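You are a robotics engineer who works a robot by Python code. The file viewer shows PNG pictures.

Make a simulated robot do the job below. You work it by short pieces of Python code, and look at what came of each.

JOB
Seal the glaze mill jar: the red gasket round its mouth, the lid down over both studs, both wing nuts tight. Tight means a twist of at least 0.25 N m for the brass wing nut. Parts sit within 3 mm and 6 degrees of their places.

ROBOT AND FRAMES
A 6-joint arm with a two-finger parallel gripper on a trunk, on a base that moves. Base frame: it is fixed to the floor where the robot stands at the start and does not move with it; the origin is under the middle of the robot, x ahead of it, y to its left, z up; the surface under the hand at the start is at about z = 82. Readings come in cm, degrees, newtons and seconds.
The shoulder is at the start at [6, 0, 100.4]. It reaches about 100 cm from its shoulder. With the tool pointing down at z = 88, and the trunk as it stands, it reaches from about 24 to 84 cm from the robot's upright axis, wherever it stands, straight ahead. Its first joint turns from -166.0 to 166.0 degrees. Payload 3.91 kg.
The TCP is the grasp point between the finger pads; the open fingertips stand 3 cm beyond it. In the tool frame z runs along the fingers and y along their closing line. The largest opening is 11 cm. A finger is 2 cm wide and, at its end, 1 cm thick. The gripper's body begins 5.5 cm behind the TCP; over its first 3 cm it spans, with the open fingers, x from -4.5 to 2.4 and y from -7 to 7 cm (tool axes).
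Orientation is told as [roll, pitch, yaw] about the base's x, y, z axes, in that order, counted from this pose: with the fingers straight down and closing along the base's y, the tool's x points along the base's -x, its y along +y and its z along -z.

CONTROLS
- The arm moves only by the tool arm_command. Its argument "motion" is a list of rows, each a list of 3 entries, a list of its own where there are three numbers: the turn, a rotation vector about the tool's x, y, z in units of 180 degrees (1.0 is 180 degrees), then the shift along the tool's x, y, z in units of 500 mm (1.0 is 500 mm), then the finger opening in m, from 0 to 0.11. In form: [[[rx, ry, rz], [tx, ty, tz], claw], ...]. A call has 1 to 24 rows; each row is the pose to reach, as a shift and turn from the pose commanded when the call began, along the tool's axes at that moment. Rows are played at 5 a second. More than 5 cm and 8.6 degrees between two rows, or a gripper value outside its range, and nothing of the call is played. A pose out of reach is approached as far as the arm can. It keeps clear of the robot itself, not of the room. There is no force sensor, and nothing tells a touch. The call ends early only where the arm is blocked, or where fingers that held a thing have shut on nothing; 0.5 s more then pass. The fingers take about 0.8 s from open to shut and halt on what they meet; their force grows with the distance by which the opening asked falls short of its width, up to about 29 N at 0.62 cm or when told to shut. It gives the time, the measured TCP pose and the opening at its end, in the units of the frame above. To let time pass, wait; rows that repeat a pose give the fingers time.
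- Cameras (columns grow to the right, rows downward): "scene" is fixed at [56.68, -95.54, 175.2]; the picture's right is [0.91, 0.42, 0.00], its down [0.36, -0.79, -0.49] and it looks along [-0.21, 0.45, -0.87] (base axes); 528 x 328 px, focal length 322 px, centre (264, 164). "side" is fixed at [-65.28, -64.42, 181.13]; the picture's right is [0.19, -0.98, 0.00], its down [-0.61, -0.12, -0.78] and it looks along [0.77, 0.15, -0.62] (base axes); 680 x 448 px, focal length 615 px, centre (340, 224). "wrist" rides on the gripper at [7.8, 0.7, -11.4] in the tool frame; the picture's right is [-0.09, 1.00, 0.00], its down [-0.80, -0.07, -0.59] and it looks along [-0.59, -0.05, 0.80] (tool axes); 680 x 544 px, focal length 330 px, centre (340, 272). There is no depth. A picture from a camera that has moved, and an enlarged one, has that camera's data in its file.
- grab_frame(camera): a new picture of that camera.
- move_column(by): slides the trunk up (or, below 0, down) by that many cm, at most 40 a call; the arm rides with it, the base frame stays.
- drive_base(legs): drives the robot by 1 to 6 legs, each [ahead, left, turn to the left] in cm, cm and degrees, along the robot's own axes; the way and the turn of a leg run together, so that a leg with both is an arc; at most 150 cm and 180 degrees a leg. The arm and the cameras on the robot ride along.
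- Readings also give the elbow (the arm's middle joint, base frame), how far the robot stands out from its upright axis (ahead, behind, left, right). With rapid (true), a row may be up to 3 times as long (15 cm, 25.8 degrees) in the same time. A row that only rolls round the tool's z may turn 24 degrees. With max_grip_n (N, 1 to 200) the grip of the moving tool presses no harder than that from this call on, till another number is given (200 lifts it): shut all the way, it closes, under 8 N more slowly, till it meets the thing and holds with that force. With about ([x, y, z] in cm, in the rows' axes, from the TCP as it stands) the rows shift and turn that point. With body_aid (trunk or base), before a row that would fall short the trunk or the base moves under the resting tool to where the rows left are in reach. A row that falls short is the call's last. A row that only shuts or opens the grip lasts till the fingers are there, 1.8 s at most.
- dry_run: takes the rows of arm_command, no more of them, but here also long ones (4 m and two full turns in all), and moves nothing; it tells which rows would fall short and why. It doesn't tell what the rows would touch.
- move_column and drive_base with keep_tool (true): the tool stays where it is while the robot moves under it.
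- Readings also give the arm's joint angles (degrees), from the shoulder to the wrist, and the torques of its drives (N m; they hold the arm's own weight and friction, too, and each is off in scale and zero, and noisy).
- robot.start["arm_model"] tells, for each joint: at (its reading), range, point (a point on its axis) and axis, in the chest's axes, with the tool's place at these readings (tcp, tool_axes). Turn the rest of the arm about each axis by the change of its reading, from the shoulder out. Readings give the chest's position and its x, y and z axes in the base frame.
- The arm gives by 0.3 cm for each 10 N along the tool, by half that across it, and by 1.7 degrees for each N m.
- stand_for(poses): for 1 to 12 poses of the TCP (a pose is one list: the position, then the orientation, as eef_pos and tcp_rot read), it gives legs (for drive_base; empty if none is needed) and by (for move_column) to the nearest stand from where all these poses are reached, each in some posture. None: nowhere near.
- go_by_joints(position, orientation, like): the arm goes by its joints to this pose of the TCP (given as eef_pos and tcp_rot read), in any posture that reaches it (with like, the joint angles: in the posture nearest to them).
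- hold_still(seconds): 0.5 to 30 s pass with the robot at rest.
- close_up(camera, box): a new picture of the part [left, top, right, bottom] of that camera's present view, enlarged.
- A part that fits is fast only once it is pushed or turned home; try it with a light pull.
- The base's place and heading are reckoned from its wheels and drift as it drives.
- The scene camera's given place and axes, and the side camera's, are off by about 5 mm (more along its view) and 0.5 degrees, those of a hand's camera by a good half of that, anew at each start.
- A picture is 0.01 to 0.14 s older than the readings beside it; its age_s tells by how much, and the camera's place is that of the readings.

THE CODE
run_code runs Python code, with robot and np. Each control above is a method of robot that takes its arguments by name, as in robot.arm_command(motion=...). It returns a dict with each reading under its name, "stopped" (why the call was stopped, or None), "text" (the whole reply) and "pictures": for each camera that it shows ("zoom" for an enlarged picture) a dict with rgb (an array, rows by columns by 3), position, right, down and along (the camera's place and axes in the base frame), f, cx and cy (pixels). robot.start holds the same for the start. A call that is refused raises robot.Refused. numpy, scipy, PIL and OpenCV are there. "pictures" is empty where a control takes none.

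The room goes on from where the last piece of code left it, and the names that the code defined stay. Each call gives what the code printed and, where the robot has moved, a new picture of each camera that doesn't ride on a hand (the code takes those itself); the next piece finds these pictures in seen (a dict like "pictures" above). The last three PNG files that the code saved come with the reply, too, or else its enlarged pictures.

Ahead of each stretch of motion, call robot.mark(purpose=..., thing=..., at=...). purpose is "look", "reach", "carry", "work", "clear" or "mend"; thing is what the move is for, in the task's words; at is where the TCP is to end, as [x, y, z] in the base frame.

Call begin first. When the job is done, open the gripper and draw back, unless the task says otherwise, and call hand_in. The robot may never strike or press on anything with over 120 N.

Request:
begin()

```text
The code runs in /workdir/runs/start0.
t: 0.0
eef_pos: [27.35, -34.34, 118.39]
tcp_rot: [-0.1, 0.0, 0.1]
finger_gap: 10.99
joint angles: [48.7, 11.6, 0.0, 77.7, 0.0, 90.7, -48.7]
joint torques: [0.78, -11.93, 0.07, -7.92, -0.97, -0.06, 0.03]
elbow: [8.75, -2.72, 143.56]
trunk travel left (down, up): [-41.9, 12.1]
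robot x, y, heading: [0.08, -0.19, 0.1]
stands out: [37.0, 28.0, 28.0, 41.3]
chest position: [0.03, -0.04, 100.42]
chest axes: [[1.0, 0.0, -0.0001], [0.0, 1.0, 0.0008], [0.0001, -0.0008, 1.0]]
at 0 s; pictures: scene, side
```

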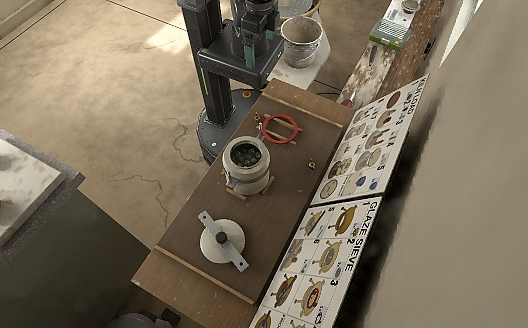

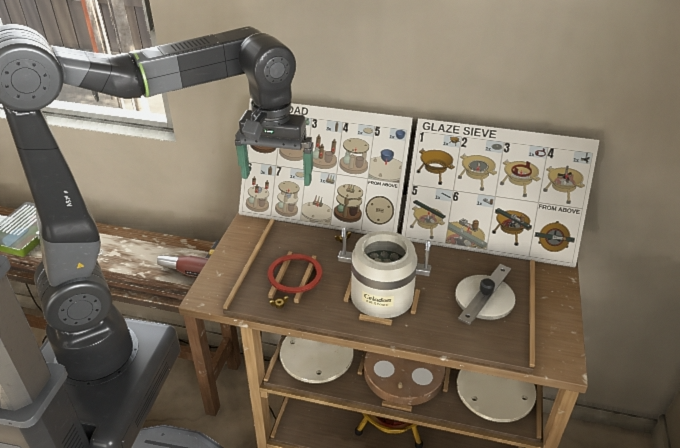

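```python
from PIL import Image
import json
print({k:v for k,v in robot.start.items() if k not in('pictures',)})
def save(p,name):
    Image.fromarray(p['rgb'].astype(np.uint8)).save(name)
a=robot.close_up(camera='scene',box=[190,90,340,210]); save(a['pictures']['zoom'],'a.png')
b=robot.close_up(camera='side',box=[250,210,450,340]); save(b['pictures']['zoom'],'b.png')
c=robot.grab_frame(camera='wrist'); save(c['pictures']['wrist'],'c.png')
for x in (a['pictures']['zoom'],b['pictures']['zoom'],c['pictures']['wrist']):
    print({k:(v if k!='rgb' else v.shape) for k,v in x.items()})
```

```text
{'stopped': None, 'text': 't: 0.0\neef_pos: [27.35, -34.34, 118.39]\ntcp_rot: [-0.1, 0.0, 0.1]\nfinger_gap: 10.99\njoint angles: [48.7, 11.6, 0.0, 77.7, 0.0, 90.7, -48.7]\njoint torques: [0.78, -11.93, 0.07, -7.92, -0.97, -0.06, 0.03]\nelbow: [8.75, -2.72, 143.56]\ntrunk travel left (down, up): [-41.9, 12.1]\nrobot x, y, heading: [0.08, -0.19, 0.1]\nstands out: [37.0, 28.0, 28.0, 41.3]\nchest position: [0.03, -0.04, 100.42]\nchest axes: [[1.0, 0.0, -0.0001], [0.0, 1.0, 0.0008], [0.0001, -0.0008, 1.0]]', 't': 0.0, 'eef_pos': [27.35, -34.34, 118.39], 'tcp_rot': [-0.1, 0.0, 0.1], 'finger_gap': 10.99, 'joint angles': [48.7, 11.6, 0.0, 77.7, 0.0, 90.7, -48.7], 'joint torques': [0.78, -11.93, 0.07, -7.92, -0.97, -0.06, 0.03], 'elbow': [8.75, -2.72, 143.56], 'trunk travel left (down, up)': [-41.9, 12.1], 'robot x, y, heading': [0.08, -0.19, 0.1], 'stands out': [37.0, 28.0, 28.0, 41.3], 'chest position': [0.03, -0.04, 100.42], 'chest axes': [[1.0, 0.0, -0.0001], [0.0, 1.0, 0.0008], [0.0001, -0.0008, 1.0]], 'arm_model': {'at': [48.72, 11.58, 0.0, 77.72, 0.0, 90.69, -48.72], 'range': [[-164.0, 164.0], [-84.0, 118.0], [0.0, 0.0], [2.0, 152.0], [-164.0, 164.0], [-115.0, 115.0], [-172.0, 172.0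]], 'point': [[5.99, 0.07, -17.99], [5.99, 0.08, 0.01], [7.7, -1.85, 12.65], [8.45, -2.69, 43.14], [16.09, -11.39, 38.29], [27.35, -34.08, 38.61], [27.35, -34.09, 31.61]], 'axis': [[0.0001, -0.0008, -1.0], [0.7515, 0.6598, -0.0005], [0.0, 0.0, 0.0], [0.7515, 0.6598, -0.0005], [0.6597, -0.7514, 0.0128], [0.7515, 0.6598, -0.0006], [0.0, -0.0009, -1.0]], 'slides': [False, False, False, False, False, False, False], 'tcp': [27.35, -34.1, 18.11], 'tool_axes': [[-1.0, 0.0, 0.0], [0.0, 1.0, -0.0009], [0.0, -0.0009, -1.0]]}}
{'position': array([ 56.68, -95.54, 175.2 ]), 'right': array([0.9087, 0.4175, 0.    ]), 'down': array([ 0.3636, -0.7913, -0.4916]), 'along': array([-0.2052,  0.4467, -0.8708]), 'f': 880.0, 'cx': 261.3, 'cy': 202.3, 'age_s': 0.045, 'rgb': (328, 528, 3)}
{'position': array([-65.28, -64.42, 181.13]), 'right': array([ 0.1912, -0.9816,  0.    ]), 'down': array([-0.6106, -0.1189, -0.7829]), 'along': array([ 0.7685,  0.1497, -0.6221]), 'f': 2092.5, 'cx': 306.0, 'cy': 50.6, 'age_s': 0.022, 'rgb': (448, 680, 3)}
{'position': array([ 19.6 , -33.7 , 129.81]), 'right': array([8.88e-02, 9.96e-01, 8.00e-04]), 'down': array([ 0.8013, -0.0718,  0.594 ]), 'along': array([ 0.5918, -0.0521, -0.8044]), 'f': 329.5, 'cx': 340.0, 'cy': 272.0, 'age_s': 0.038, 'rgb': (544, 680, 3)}
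at 0 s; pictures: a.png, b.png, c.png
```

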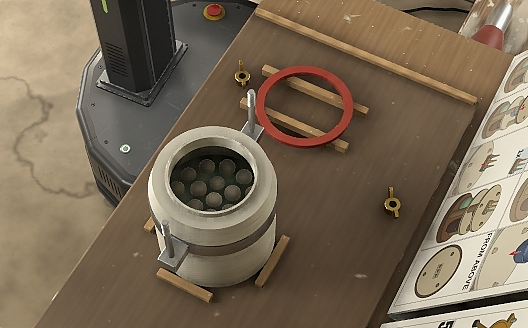

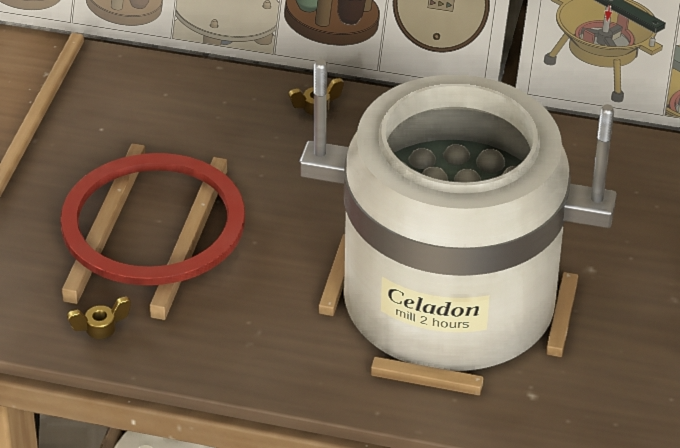

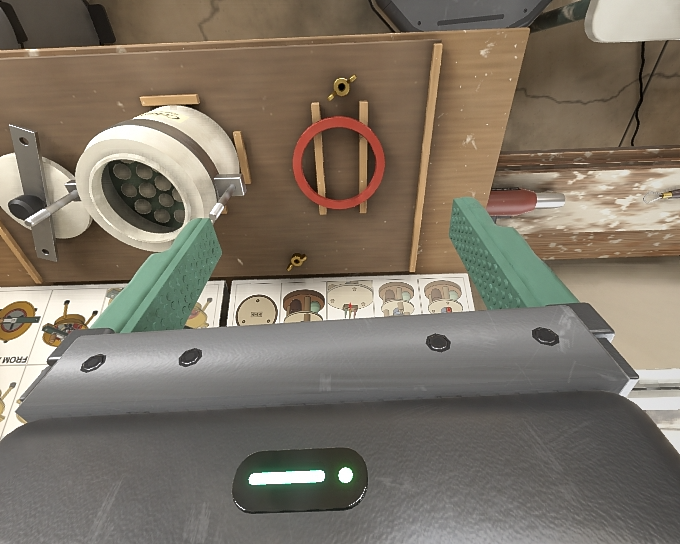

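```python
import cv2
from scipy.spatial.transform import Rotation as Rot
from scipy.optimize import least_squares
P={}
def zoom(cam,box,name,scale=1):
    p=robot.close_up(camera=cam,box=box)['pictures']['zoom']; P[name]=p
    im=Image.fromarray(p['rgb'].astype(np.uint8))
    if scale!=1: im=im.resize((int(im.width*scale),int(im.height*scale)),Image.LANCZOS)
    im.save(name+'.png'); return p
def ray(p,u,v):
    d=np.array(p['along'])+np.array(p['right'])*(u-p['cx'])/p['f']+np.array(p['down'])*(v-p['cy'])/p['f']
    return np.array(p['position'],float),d/np.linalg.norm(d)
def proj(p,X):
    X=np.array(X,float)-np.array(p['position'])
    z=X@np.array(p['along'])
    return np.stack([p['cx']+p['f']*(X@np.array(p['right']))/z,p['cy']+p['f']*(X@np.array(p['down']))/z],-1)
def onz(p,u,v,z):
    o,d=ray(p,u,v); return o+d*(z-o[2])/d[2]
def tri(*obs):
    A=np.zeros((3,3));b=np.zeros(3);R=[]
    for p,u,v in obs:
        o,d=ray(p,u,v);M=np.eye(3)-np.outer(d,d);A+=M;b+=M@o;R.append((o,M))
    X=np.linalg.solve(A,b)
    return X,[float(np.linalg.norm(M@(X-o))) for o,M in R]
np.set_printoptions(precision=3,suppress=True)
P['a']=a['pictures']['zoom'];P['b']=b['pictures']['zoom'];P['c']=c['pictures']['wrist']
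zoom('scene',[200,125,295,205],'s_jar',2)
zoom('side',[328,220,442,300],'d_jar',1.5)
zoom('wrist',[10,80,260,280],'w_jar',1.5)
```

```text
at 0 s; pictures: s_jar.png, d_jar.png, w_jar.png
```

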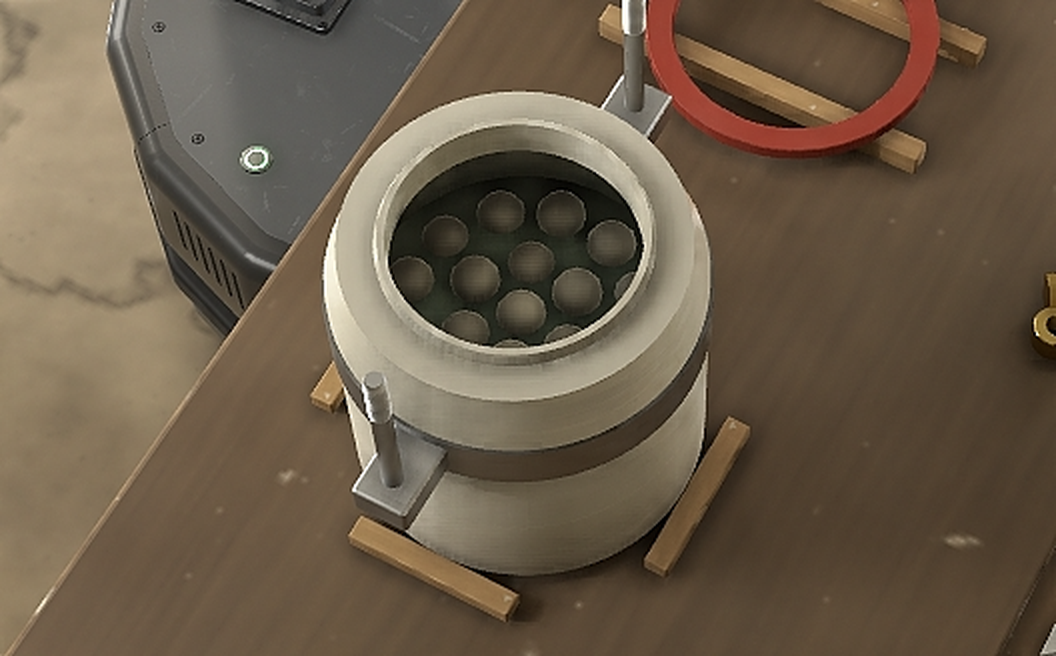

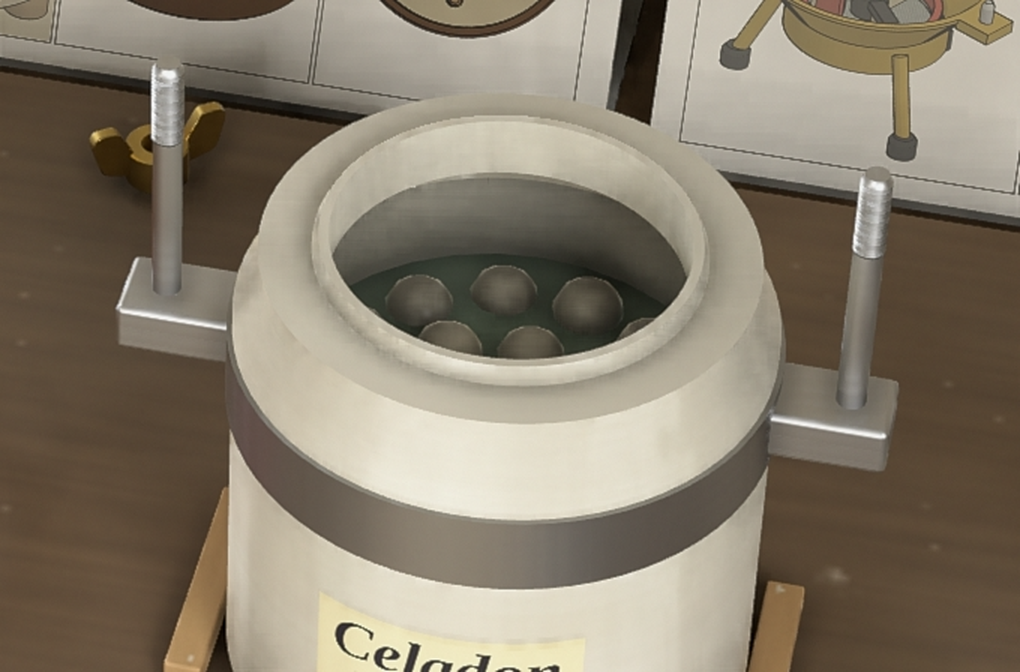

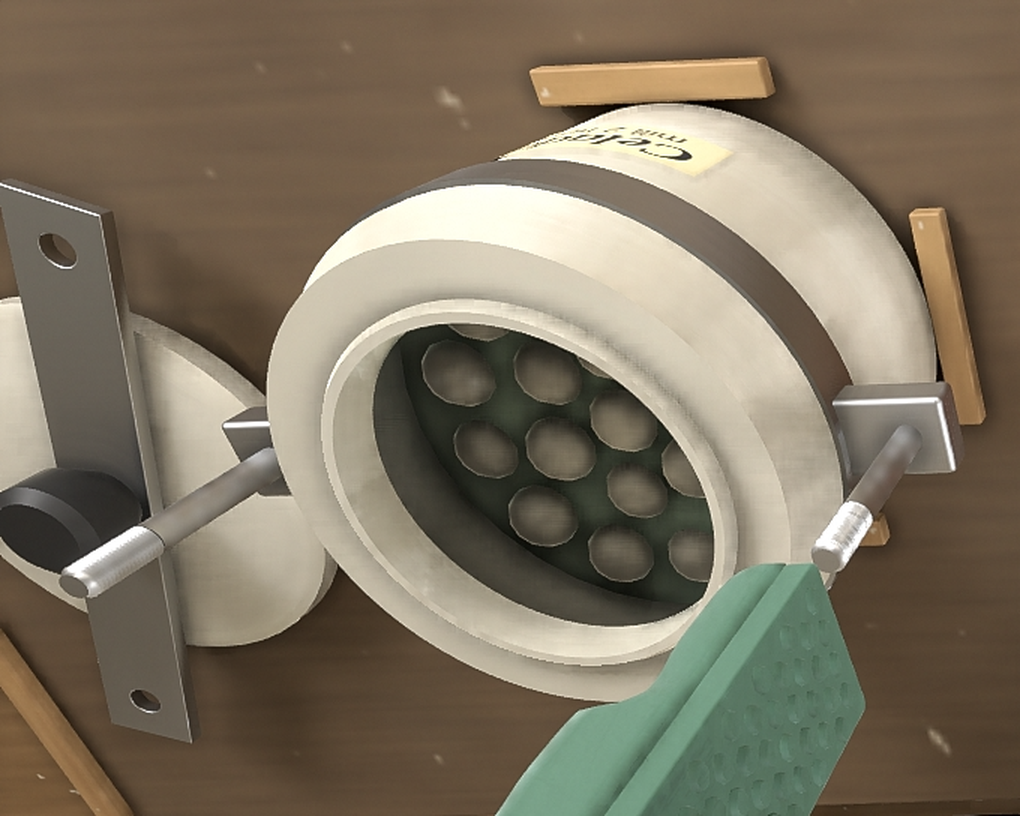

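```python
zoom('scene',[175,203,270,280],'s_lid',2)
zoom('side',[430,255,544,330],'d_lid',1.5)
zoom('wrist',[0,110,160,275],'w_lid',1.5)
```

```text
at 0 s; pictures: s_lid.png, d_lid.png, w_lid.png
```

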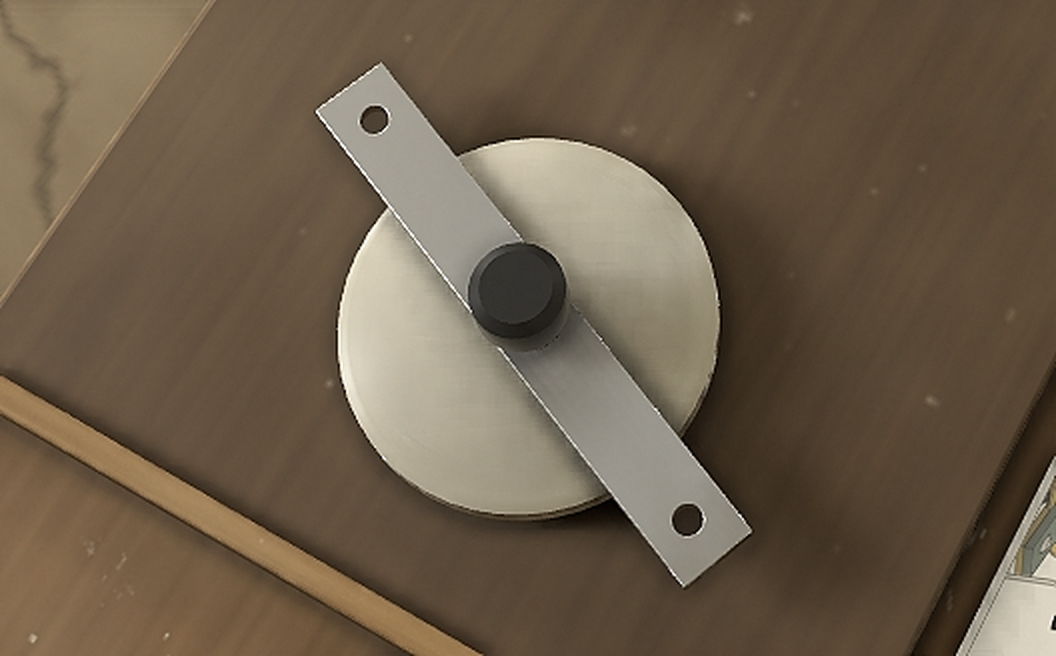

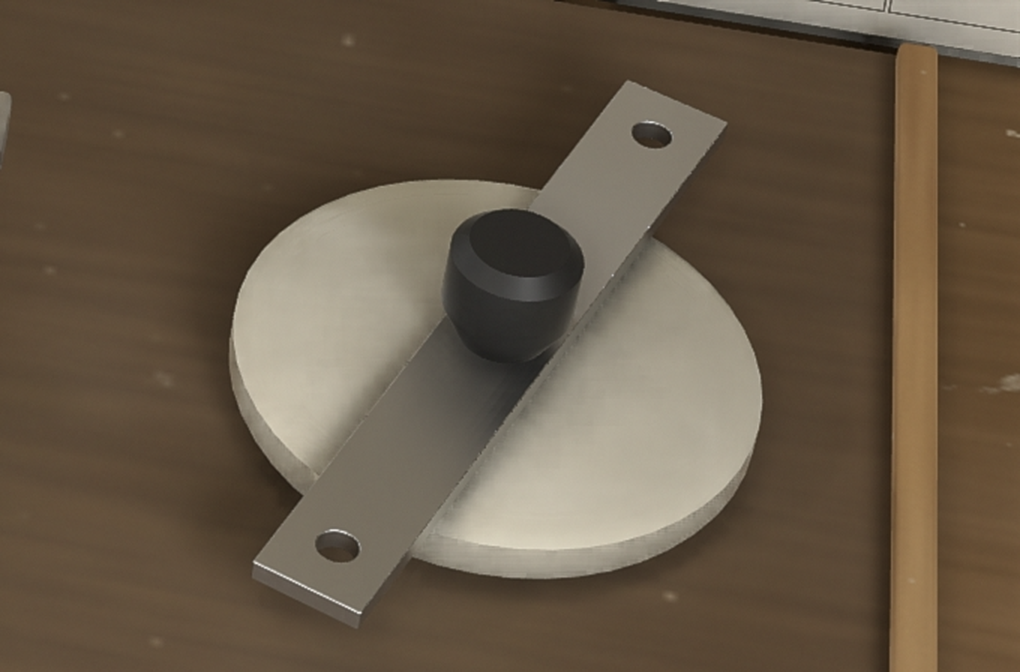

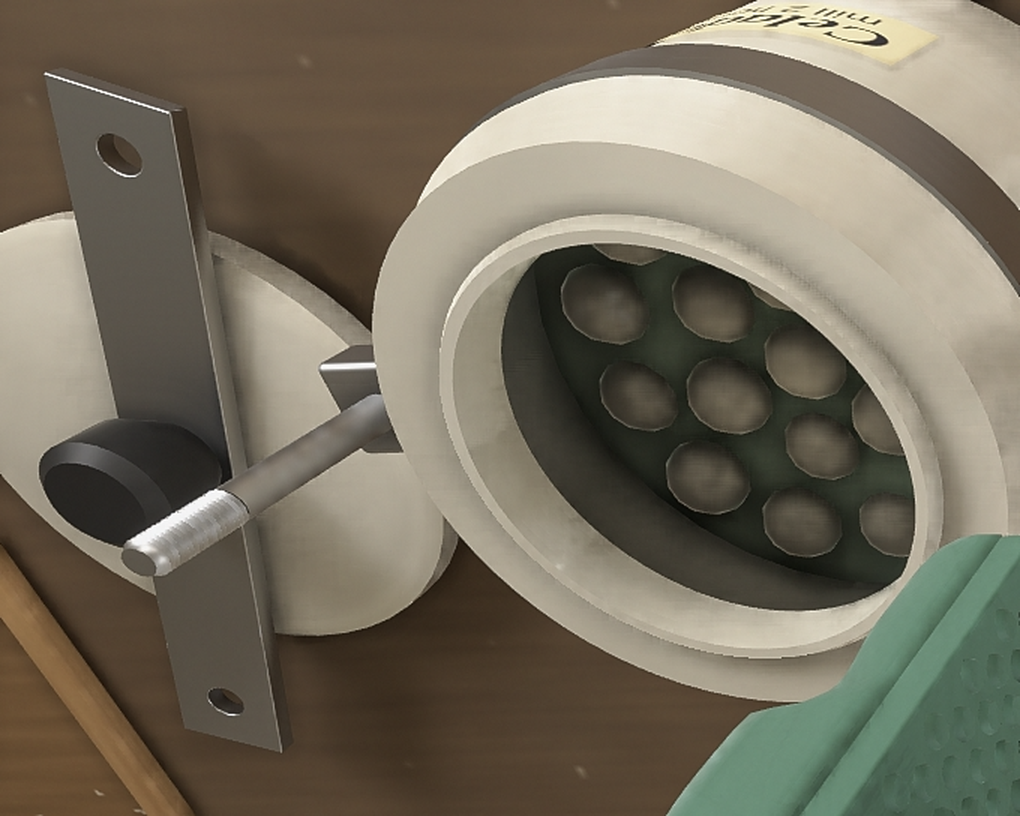

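```python
zoom('scene',[235,100,323,155],'s_gas',2)
zoom('side',[240,245,353,320],'d_gas',1.5)
zoom('wrist',[250,65,430,220],'w_gas',1.5)
```

```text
at 0 s; pictures: s_gas.png, d_gas.png, w_gas.png
```

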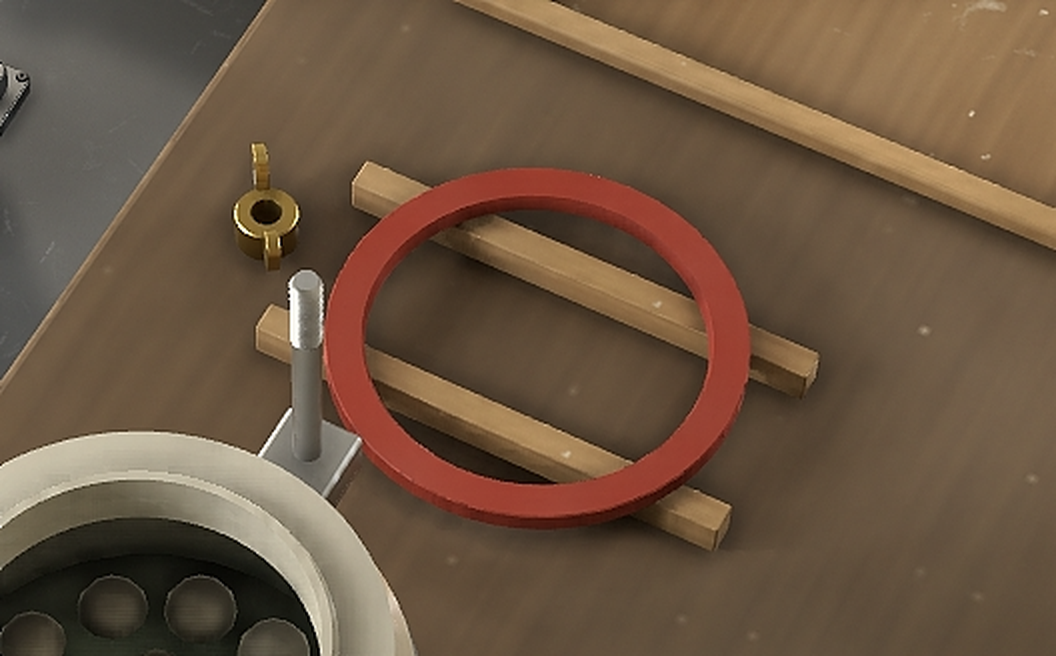

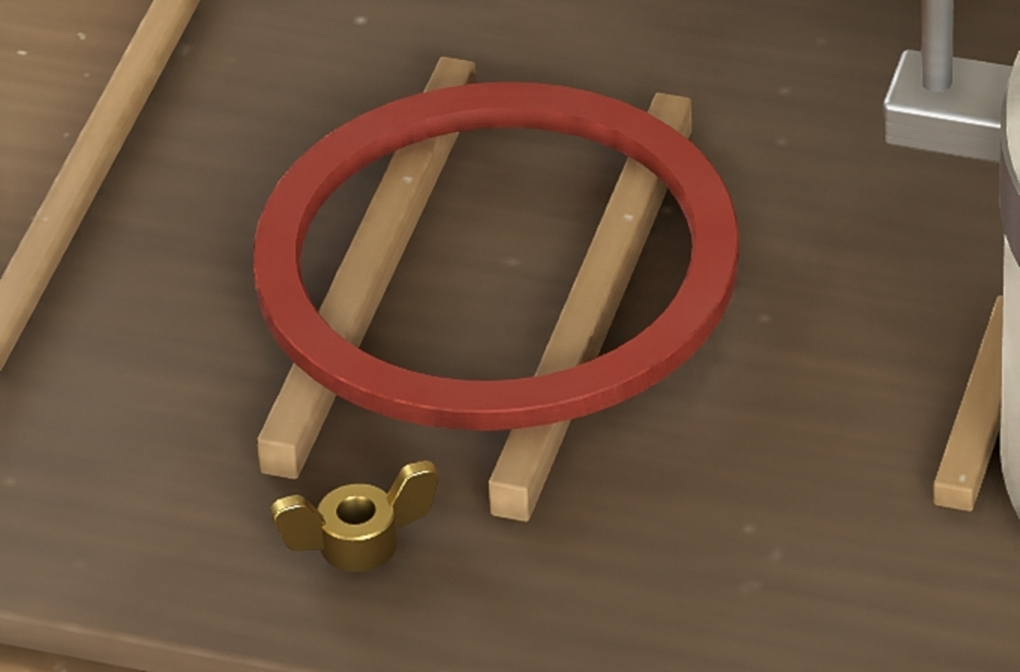

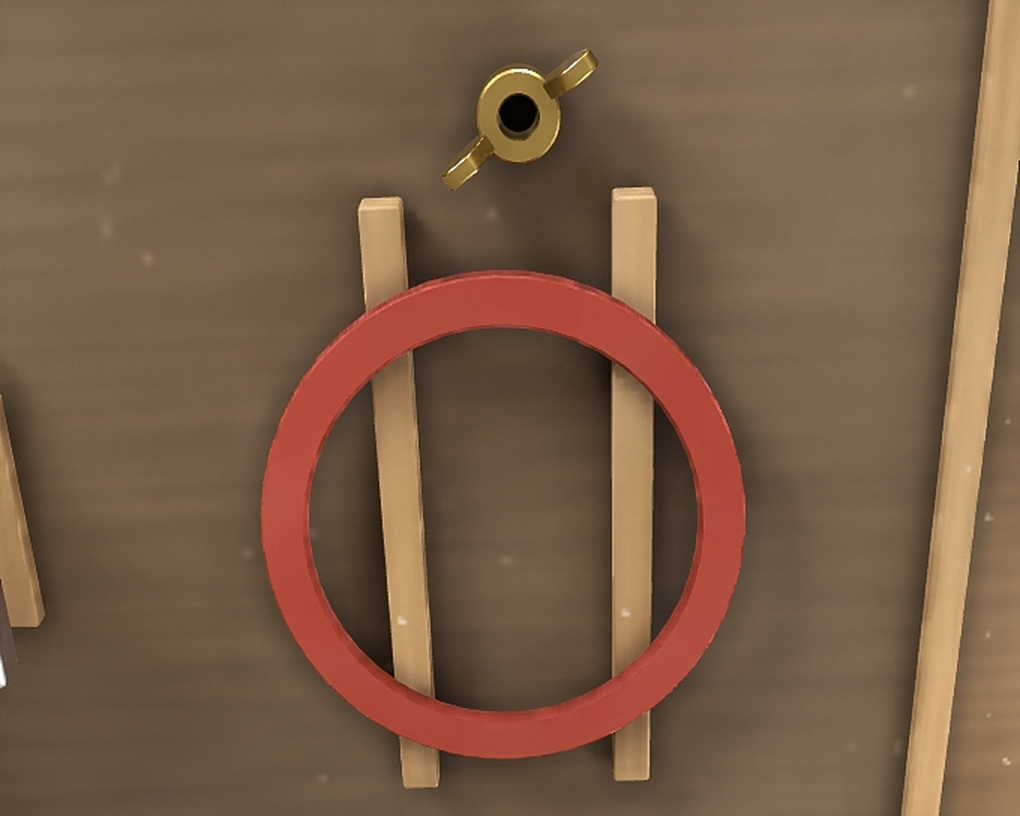

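```python
zoom('scene',[268,137,356,192],'s_n2',2)
zoom('wrist',[240,216,353,306],'w_n2',1.5)
zoom('wrist',[285,45,398,135],'w_n1',1.5)
```

```text
at 0 s; pictures: s_n2.png, w_n2.png, w_n1.png
```

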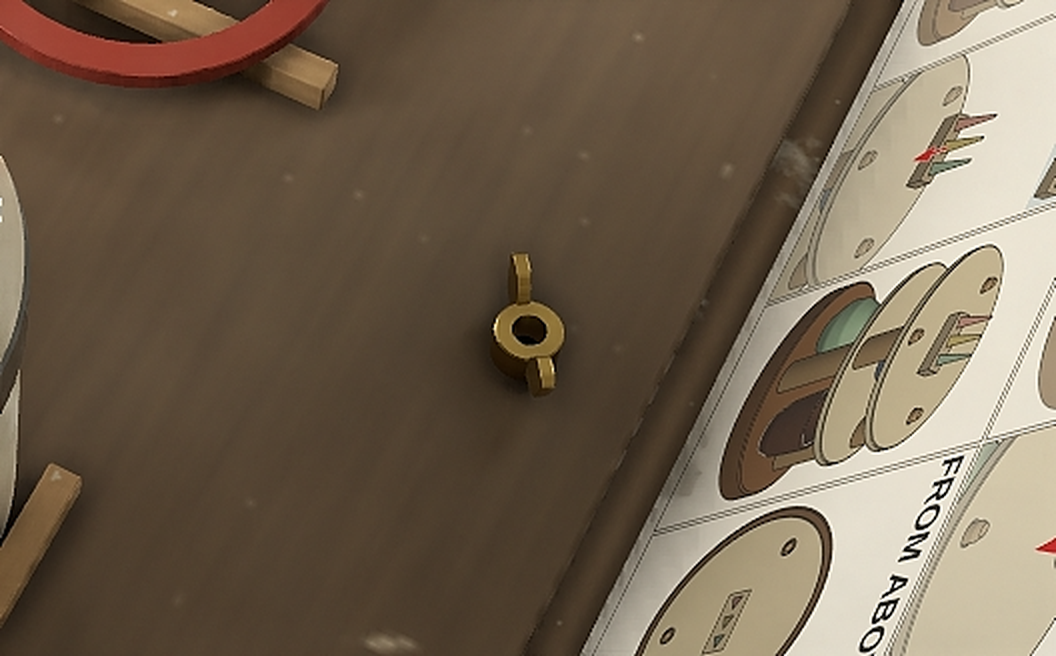

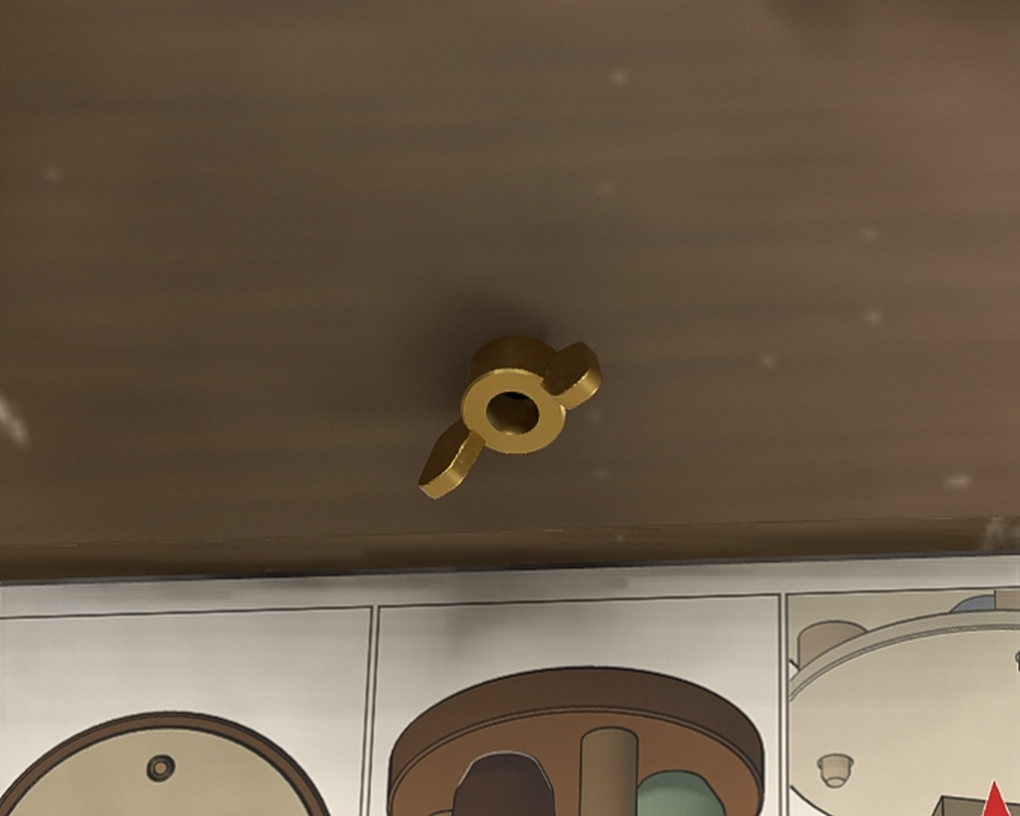

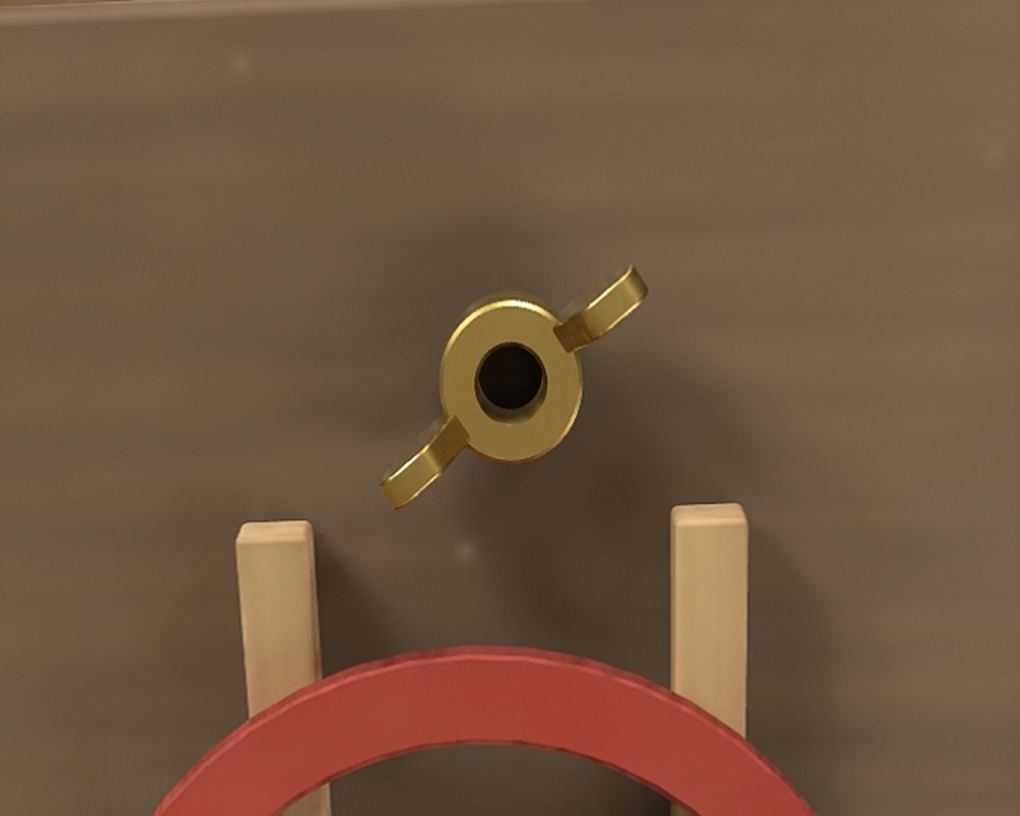

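```python
SC={'s':2,'d':1.5,'w':1.5}
OBS={
'studA':[('s_gas',307,280),('d_jar',167,64),('w_jar',826,557)],
'studB':[('s_jar',373,381),('d_jar',876,174),('w_lid',138,560)],
'h1':[('s_lid',374,120),('d_lid',338,546),('w_lid',120,155)],
'h2':[('s_lid',688,519),('d_lid',651,134),('w_lid',225,701)],
'knob':[('s_lid',516,289),('d_lid',518,243)],
'c1':[('s_lid',381,63),('d_lid',253,562),('w_lid',172,112)],
'c2':[('s_lid',316,110),('d_lid',360,613),('w_lid',45,74)],
'c3':[('s_lid',751,533),('d_lid',628,80),('w_lid',282,752)],
'c4':[('s_lid',684,587),('d_lid',727,123),('w_lid',184,727)],
'n1':[('s_gas',266,211),('d_gas',355,509),('w_n1',511,383)],
'n2':[('s_n2',528,329),('w_n2',512,412)],
'sp1':[('s_gas',657,304),('d_gas',407,179),('w_gas',625,612)],
'sp2':[('s_gas',566,454),('d_gas',628,216),('w_gas',402,620)],
'sp3':[('s_gas',923,330),('d_gas',360,20)],
'sp4':[('s_jar',288,477),('w_jar',449,99)],
'sp5':[('s_jar',960,541),('w_jar',938,740)],
'sp6':[('s_lid',932,401),('d_lid',348,40),('w_lid',580,772)],
'sp7':[('s_lid',328,384),('d_lid',670,596)],
}
for k,o in OBS.items():
    X,r=tri(*[(P[n],u/SC[n[0]],v/SC[n[0]]) for n,u,v in o]); print(k,X,np.round(r,2))
```

```text
studA [ 32.688 -46.473 101.515] [0.35 0.45 0.49]
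studB [ 31.666 -63.902 101.733] [0.38 0.5  0.51]
h1 [ 27.242 -73.651  86.539] [0.45 0.55 0.54]
h2 [ 42.93  -80.983  86.698] [0.36 0.58 0.54]
knob [ 35.175 -77.129  88.826] [0.22 0.22]
c1 [ 26.406 -71.743  86.473] [0.45 0.54 0.54]
c2 [ 25.255 -74.198  86.541] [0.48 0.57 0.57]
c3 [ 44.951 -80.475  86.628] [0.3  0.57 0.53]
c4 [ 43.742 -82.881  86.683] [0.36 0.58 0.54]
n1 [ 25.188 -33.5    84.566] [0.39 0.35 0.49]
n2 [ 49.519 -43.375  85.483] [0.08 0.08]
sp1 [ 37.013 -31.689  84.548] [0.28 0.39 0.48]
sp2 [ 36.655 -37.68   84.666] [0.28 0.42 0.48]
sp3 [ 44.186 -28.011  83.045] [0.09 0.09]
sp4 [ 24.932 -61.371  84.555] [0.27 0.27]
sp5 [ 49.386 -53.069  84.417] [0.09 0.09]
sp6 [ 48.197 -73.681  84.015] [0.29 0.59 0.55]
sp7 [ 29.601 -81.478  83.288] [0.28 0.28]
at 0 s; pictures: none, as the robot has not moved
```

```python
P['S0']=robot.start['pictures']['scene'];P['D0']=robot.start['pictures']['side']
poses=[[33,-29,87,0,0,0],[35,-77,89,0,0,-25],[35,-77,110,0,0,-25],[32,-55,110,0,0,-90],[25,-33.5,86,0,0,-50],[50,-43,86,0,0,-55],[32,-64,105,0,0,0]]
print(robot.stand_for(poses=poses))
zoom('side',[60,250,360,448],'d_base',1.5)
zoom('scene',[0,30,330,328],'s_base',2)
zoom('wrist',[300,0,680,200],'w_base',1.5)
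print('table corners',onz(P['c'],529,28,82),onz(P['c'],0,52,82),onz(P['S0'],131,279,82),onz(P['S0'],274,79,82),onz(P['D0'],180,308,82),onz(P['D0'],587,385,82))
print('poster',tri((P['S0'],429,74),(P['D0'],250,99)),tri((P['S0'],384,193),(P['D0'],412,119)),tri((P['S0'],310,205),(P['D0'],397,233)))
```

```text
{'stopped': None, 'text': 'legs: [[-7.5, -30.0, 0.0]]\nby: 10.0', 'legs': [[-7.5, -30.0, 0.0]], 'by': 10.0, 'pictures': {}}
table corners [ 21.497 -11.699  82.   ] [ 18.214 -74.75   82.   ] [ 16.538 -96.284  82.   ] [ 22.349 -11.456  82.   ] [ 21.133 -11.564  82.   ] [ 16.896 -97.433  82.   ]
poster (array([ 71.314, -14.346, 107.847]), [0.1377014528249697, 0.13770145282497515]) (array([ 68.971, -56.258, 107.769]), [0.13463511845390153, 0.13463511845393145]) (array([ 53.862, -55.774,  83.954]), [0.11117617514935546, 0.11117617514937819])
at 0 s; pictures: scene, side, d_base.png, s_base.png, w_base.png
```

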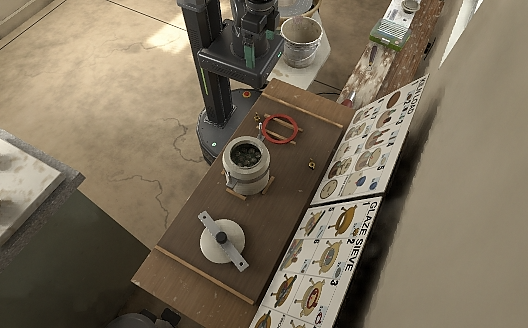

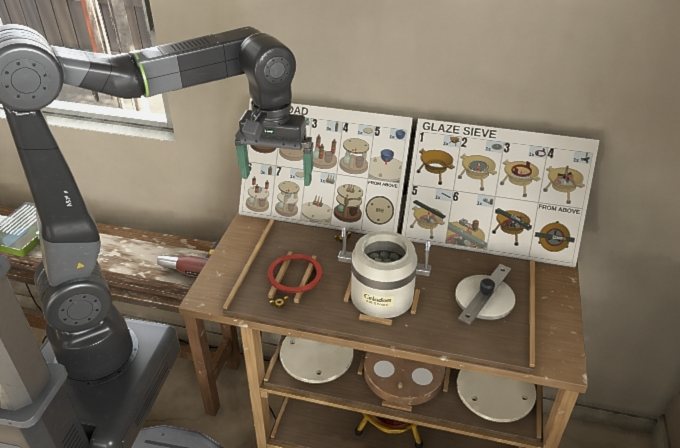

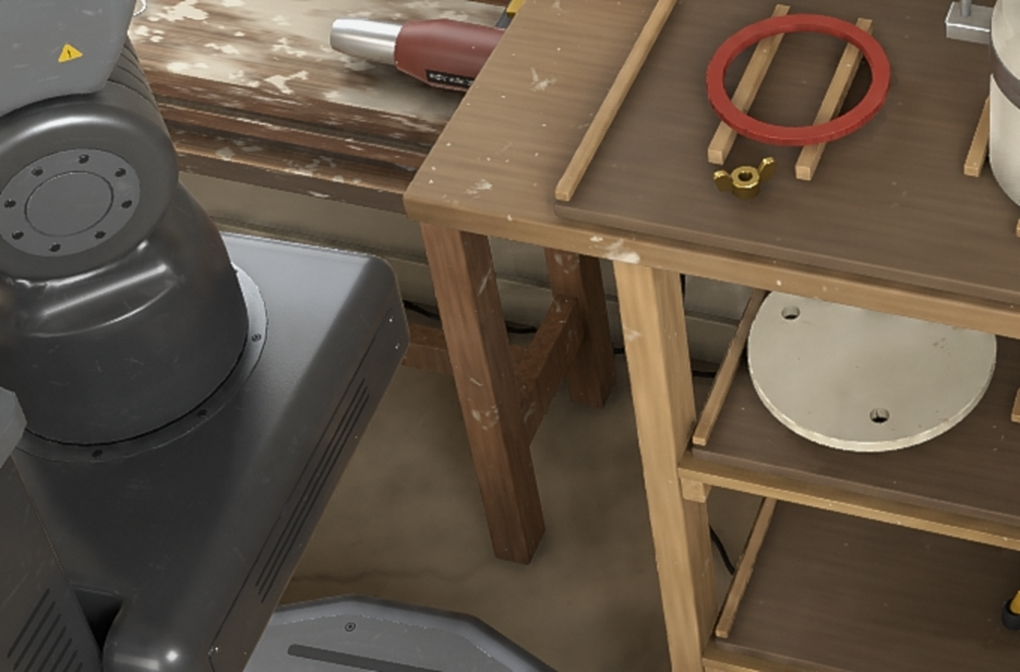

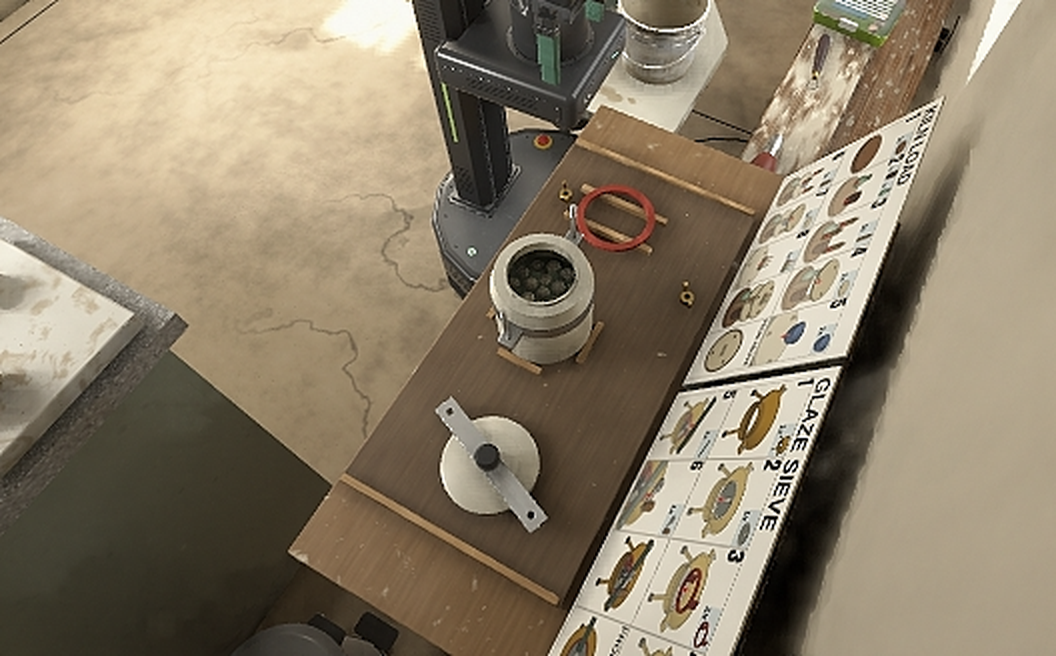

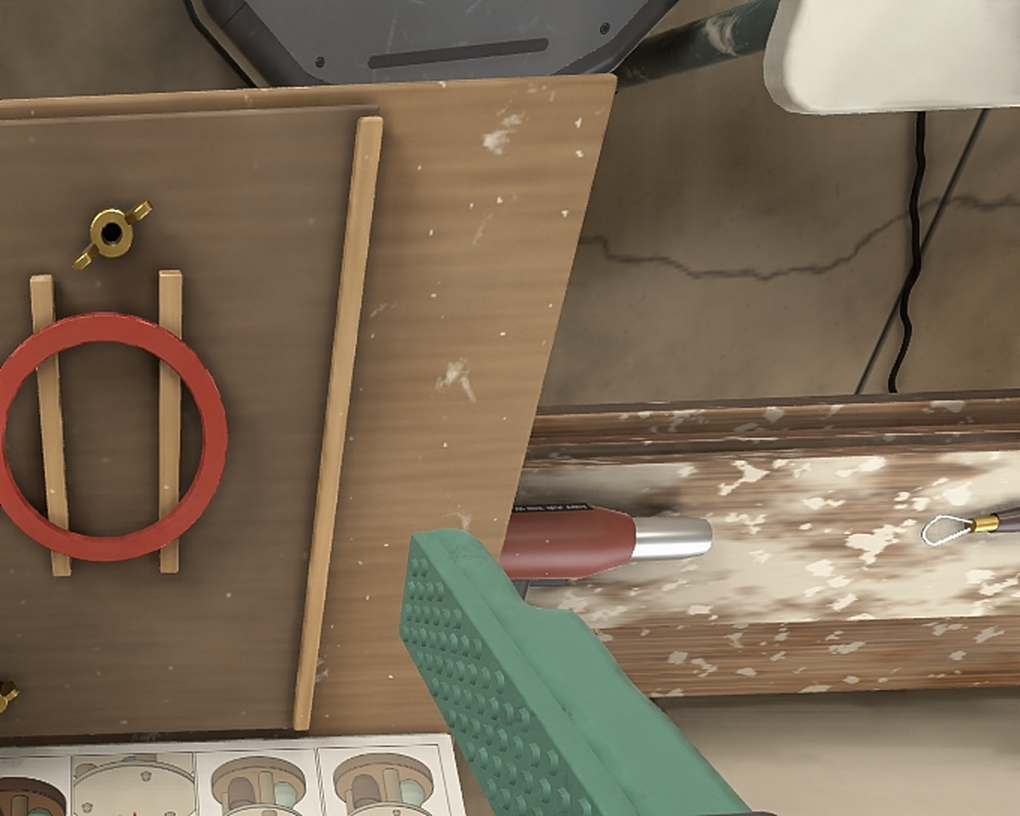

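```python
def onplane(p,u,v,n,c):
    o,d=ray(p,u,v);n=np.array(n,float); return o+d*(c-o@n)/(d@n)
for uv in [(613,262),(652,268),(680,275),(672,670),(700,670)]:
    print('leg',onplane(P['d_base'],uv[0]/1.5,uv[1]/1.5,[1,0,0],22))
print('screw',tri((P['d_base'],350/1.5,627/1.5),(P['w_base'],604/1.5,28/1.5)))
zb=22
for uv in [(445,180),(435,205),(432,222),(445,260),(470,283),(520,130),(555,128)]:
    print('base',[onz(P['s_base'],uv[0]/2,uv[1]/2,z) for z in (20,28)])
for uv in [(187,0),(200,35),(255,88),(213,28),(270,75),(640,50),(678,0)]:
    print('basew',[onz(P['w_base'],uv[0]/1.5,uv[1]/1.5,z) for z in (10,20,28)])
print('cab',[onz(P['s_base'],188/2,324/2,z) for z in (75,85,95)],onz(P['s_base'],170/2,350/2,0),onz(P['s_base'],330/2,484/2,0))
```

```text
leg [ 22.    -24.752  77.61 ]
leg [ 22.    -27.424  77.597]
leg [ 22.    -29.31   77.321]
leg [ 22.    -24.618  29.394]
leg [ 22.    -27.006  30.136]
screw (array([20.004,  5.275, 32.2  ]), [3.840512160221163, 3.8405121602211727])
base [array([-29.412,   1.55 ,  20.   ]), array([-24.975,  -3.454,  28.   ])]
base [array([-27.565,  -7.021,  20.   ]), array([-23.222, -11.584,  28.   ])]
base [array([-25.431, -12.22 ,  20.   ]), array([-21.199, -16.515,  28.   ])]
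base [array([-16.246, -21.188,  20.   ]), array([-12.487, -25.02 ,  28.   ])]
base [array([ -7.006, -24.533,  20.   ]), array([ -3.723, -28.194,  28.   ])]
base [array([-18.893,  26.52 ,  20.   ]), array([-14.997,  20.229,  28.   ])]
base [array([-10.019,  31.442,  20.   ]), array([-6.58 , 24.896, 28.   ])]
basew [array([ 13.894, -24.741,  10.   ]), array([ 14.37 , -25.488,  20.   ]), array([ 14.751, -26.087,  28.   ])]
basew [array([ 16.9  , -23.463,  10.   ]), array([ 17.126, -24.317,  20.   ]), array([ 17.306, -25.001,  28.   ])]
basew [array([ 22.014, -17.578,  10.   ]), array([ 21.813, -18.924,  20.   ]), array([ 21.652, -20.   ,  28.   ])]
basew [array([ 16.437, -22.072,  10.   ]), array([ 16.701, -23.043,  20.   ]), array([ 16.912, -23.819,  28.   ])]
basew [array([ 21.008, -15.963,  10.   ]), array([ 20.891, -17.443,  20.   ]), array([ 20.797, -18.628,  28.   ])]
basew [array([22.368, 23.599, 10.   ]), array([22.137, 18.817, 20.   ]), array([21.952, 14.991, 28.   ])]
basew [array([18.456, 26.452, 10.   ]), array([18.551, 21.431, 20.   ]), array([18.628, 17.415, 28.   ])]
cab [array([-21.42, -74.99,  75.  ]), array([-13.626, -77.041,  85.   ]), array([ -5.831, -79.092,  95.   ])] [-79.046 -67.959  -0.   ] [-18.565 -80.197   0.   ]
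at 0 s; pictures: none, as the robot has not moved
```

```python
R0=np.diag([-1.,1,-1])
def Rof(rpy): return Rot.from_euler('xyz',rpy,degrees=True).as_matrix()@R0
st=robot.start
Rt=Rof(st['tcp_rot']);pt=np.array(st['eef_pos'])
c=P['c']
print('cam in tool',Rt.T@(c['position']-pt),Rt.T@c['right'],Rt.T@c['down'],Rt.T@c['along'])
zoom('wrist',[140,190,253,280],'w_fl',1.5)
zoom('wrist',[420,175,533,265],'w_fr',1.5)
zoom('side',[200,90,360,195],'d_hand',1.5)
for n,sy in(('w_fl',-1),('w_fr',1)):
    for sx in(1,-1):
        X=pt+Rt@np.array([sx*1.0,sy*5.5,3.0]);print(n,sx,proj(P[n],X)*1.5,proj(P['d_hand'],X)*1.5)
r=robot.grab_frame(camera='wrist');print({k:v for k,v in r.items() if k!='pictures'})
```

```text
cam in tool [  7.749   0.634 -11.421] [-0.091  0.996 -0.003] [-0.801 -0.074 -0.594] [-0.592 -0.052  0.804]
w_fl 1 [770.945 237.024] [667.341 602.561]
w_fl -1 [874.045 550.749] [683.071 564.77 ]
w_fr 1 [328.647 195.305] [307.19  563.033]
w_fr -1 [285.994 532.507] [327.387 526.282]
{'stopped': None, 'text': 'taken', 'taken': ''}
at 0 s; pictures: w_fl.png, w_fr.png, d_hand.png
```

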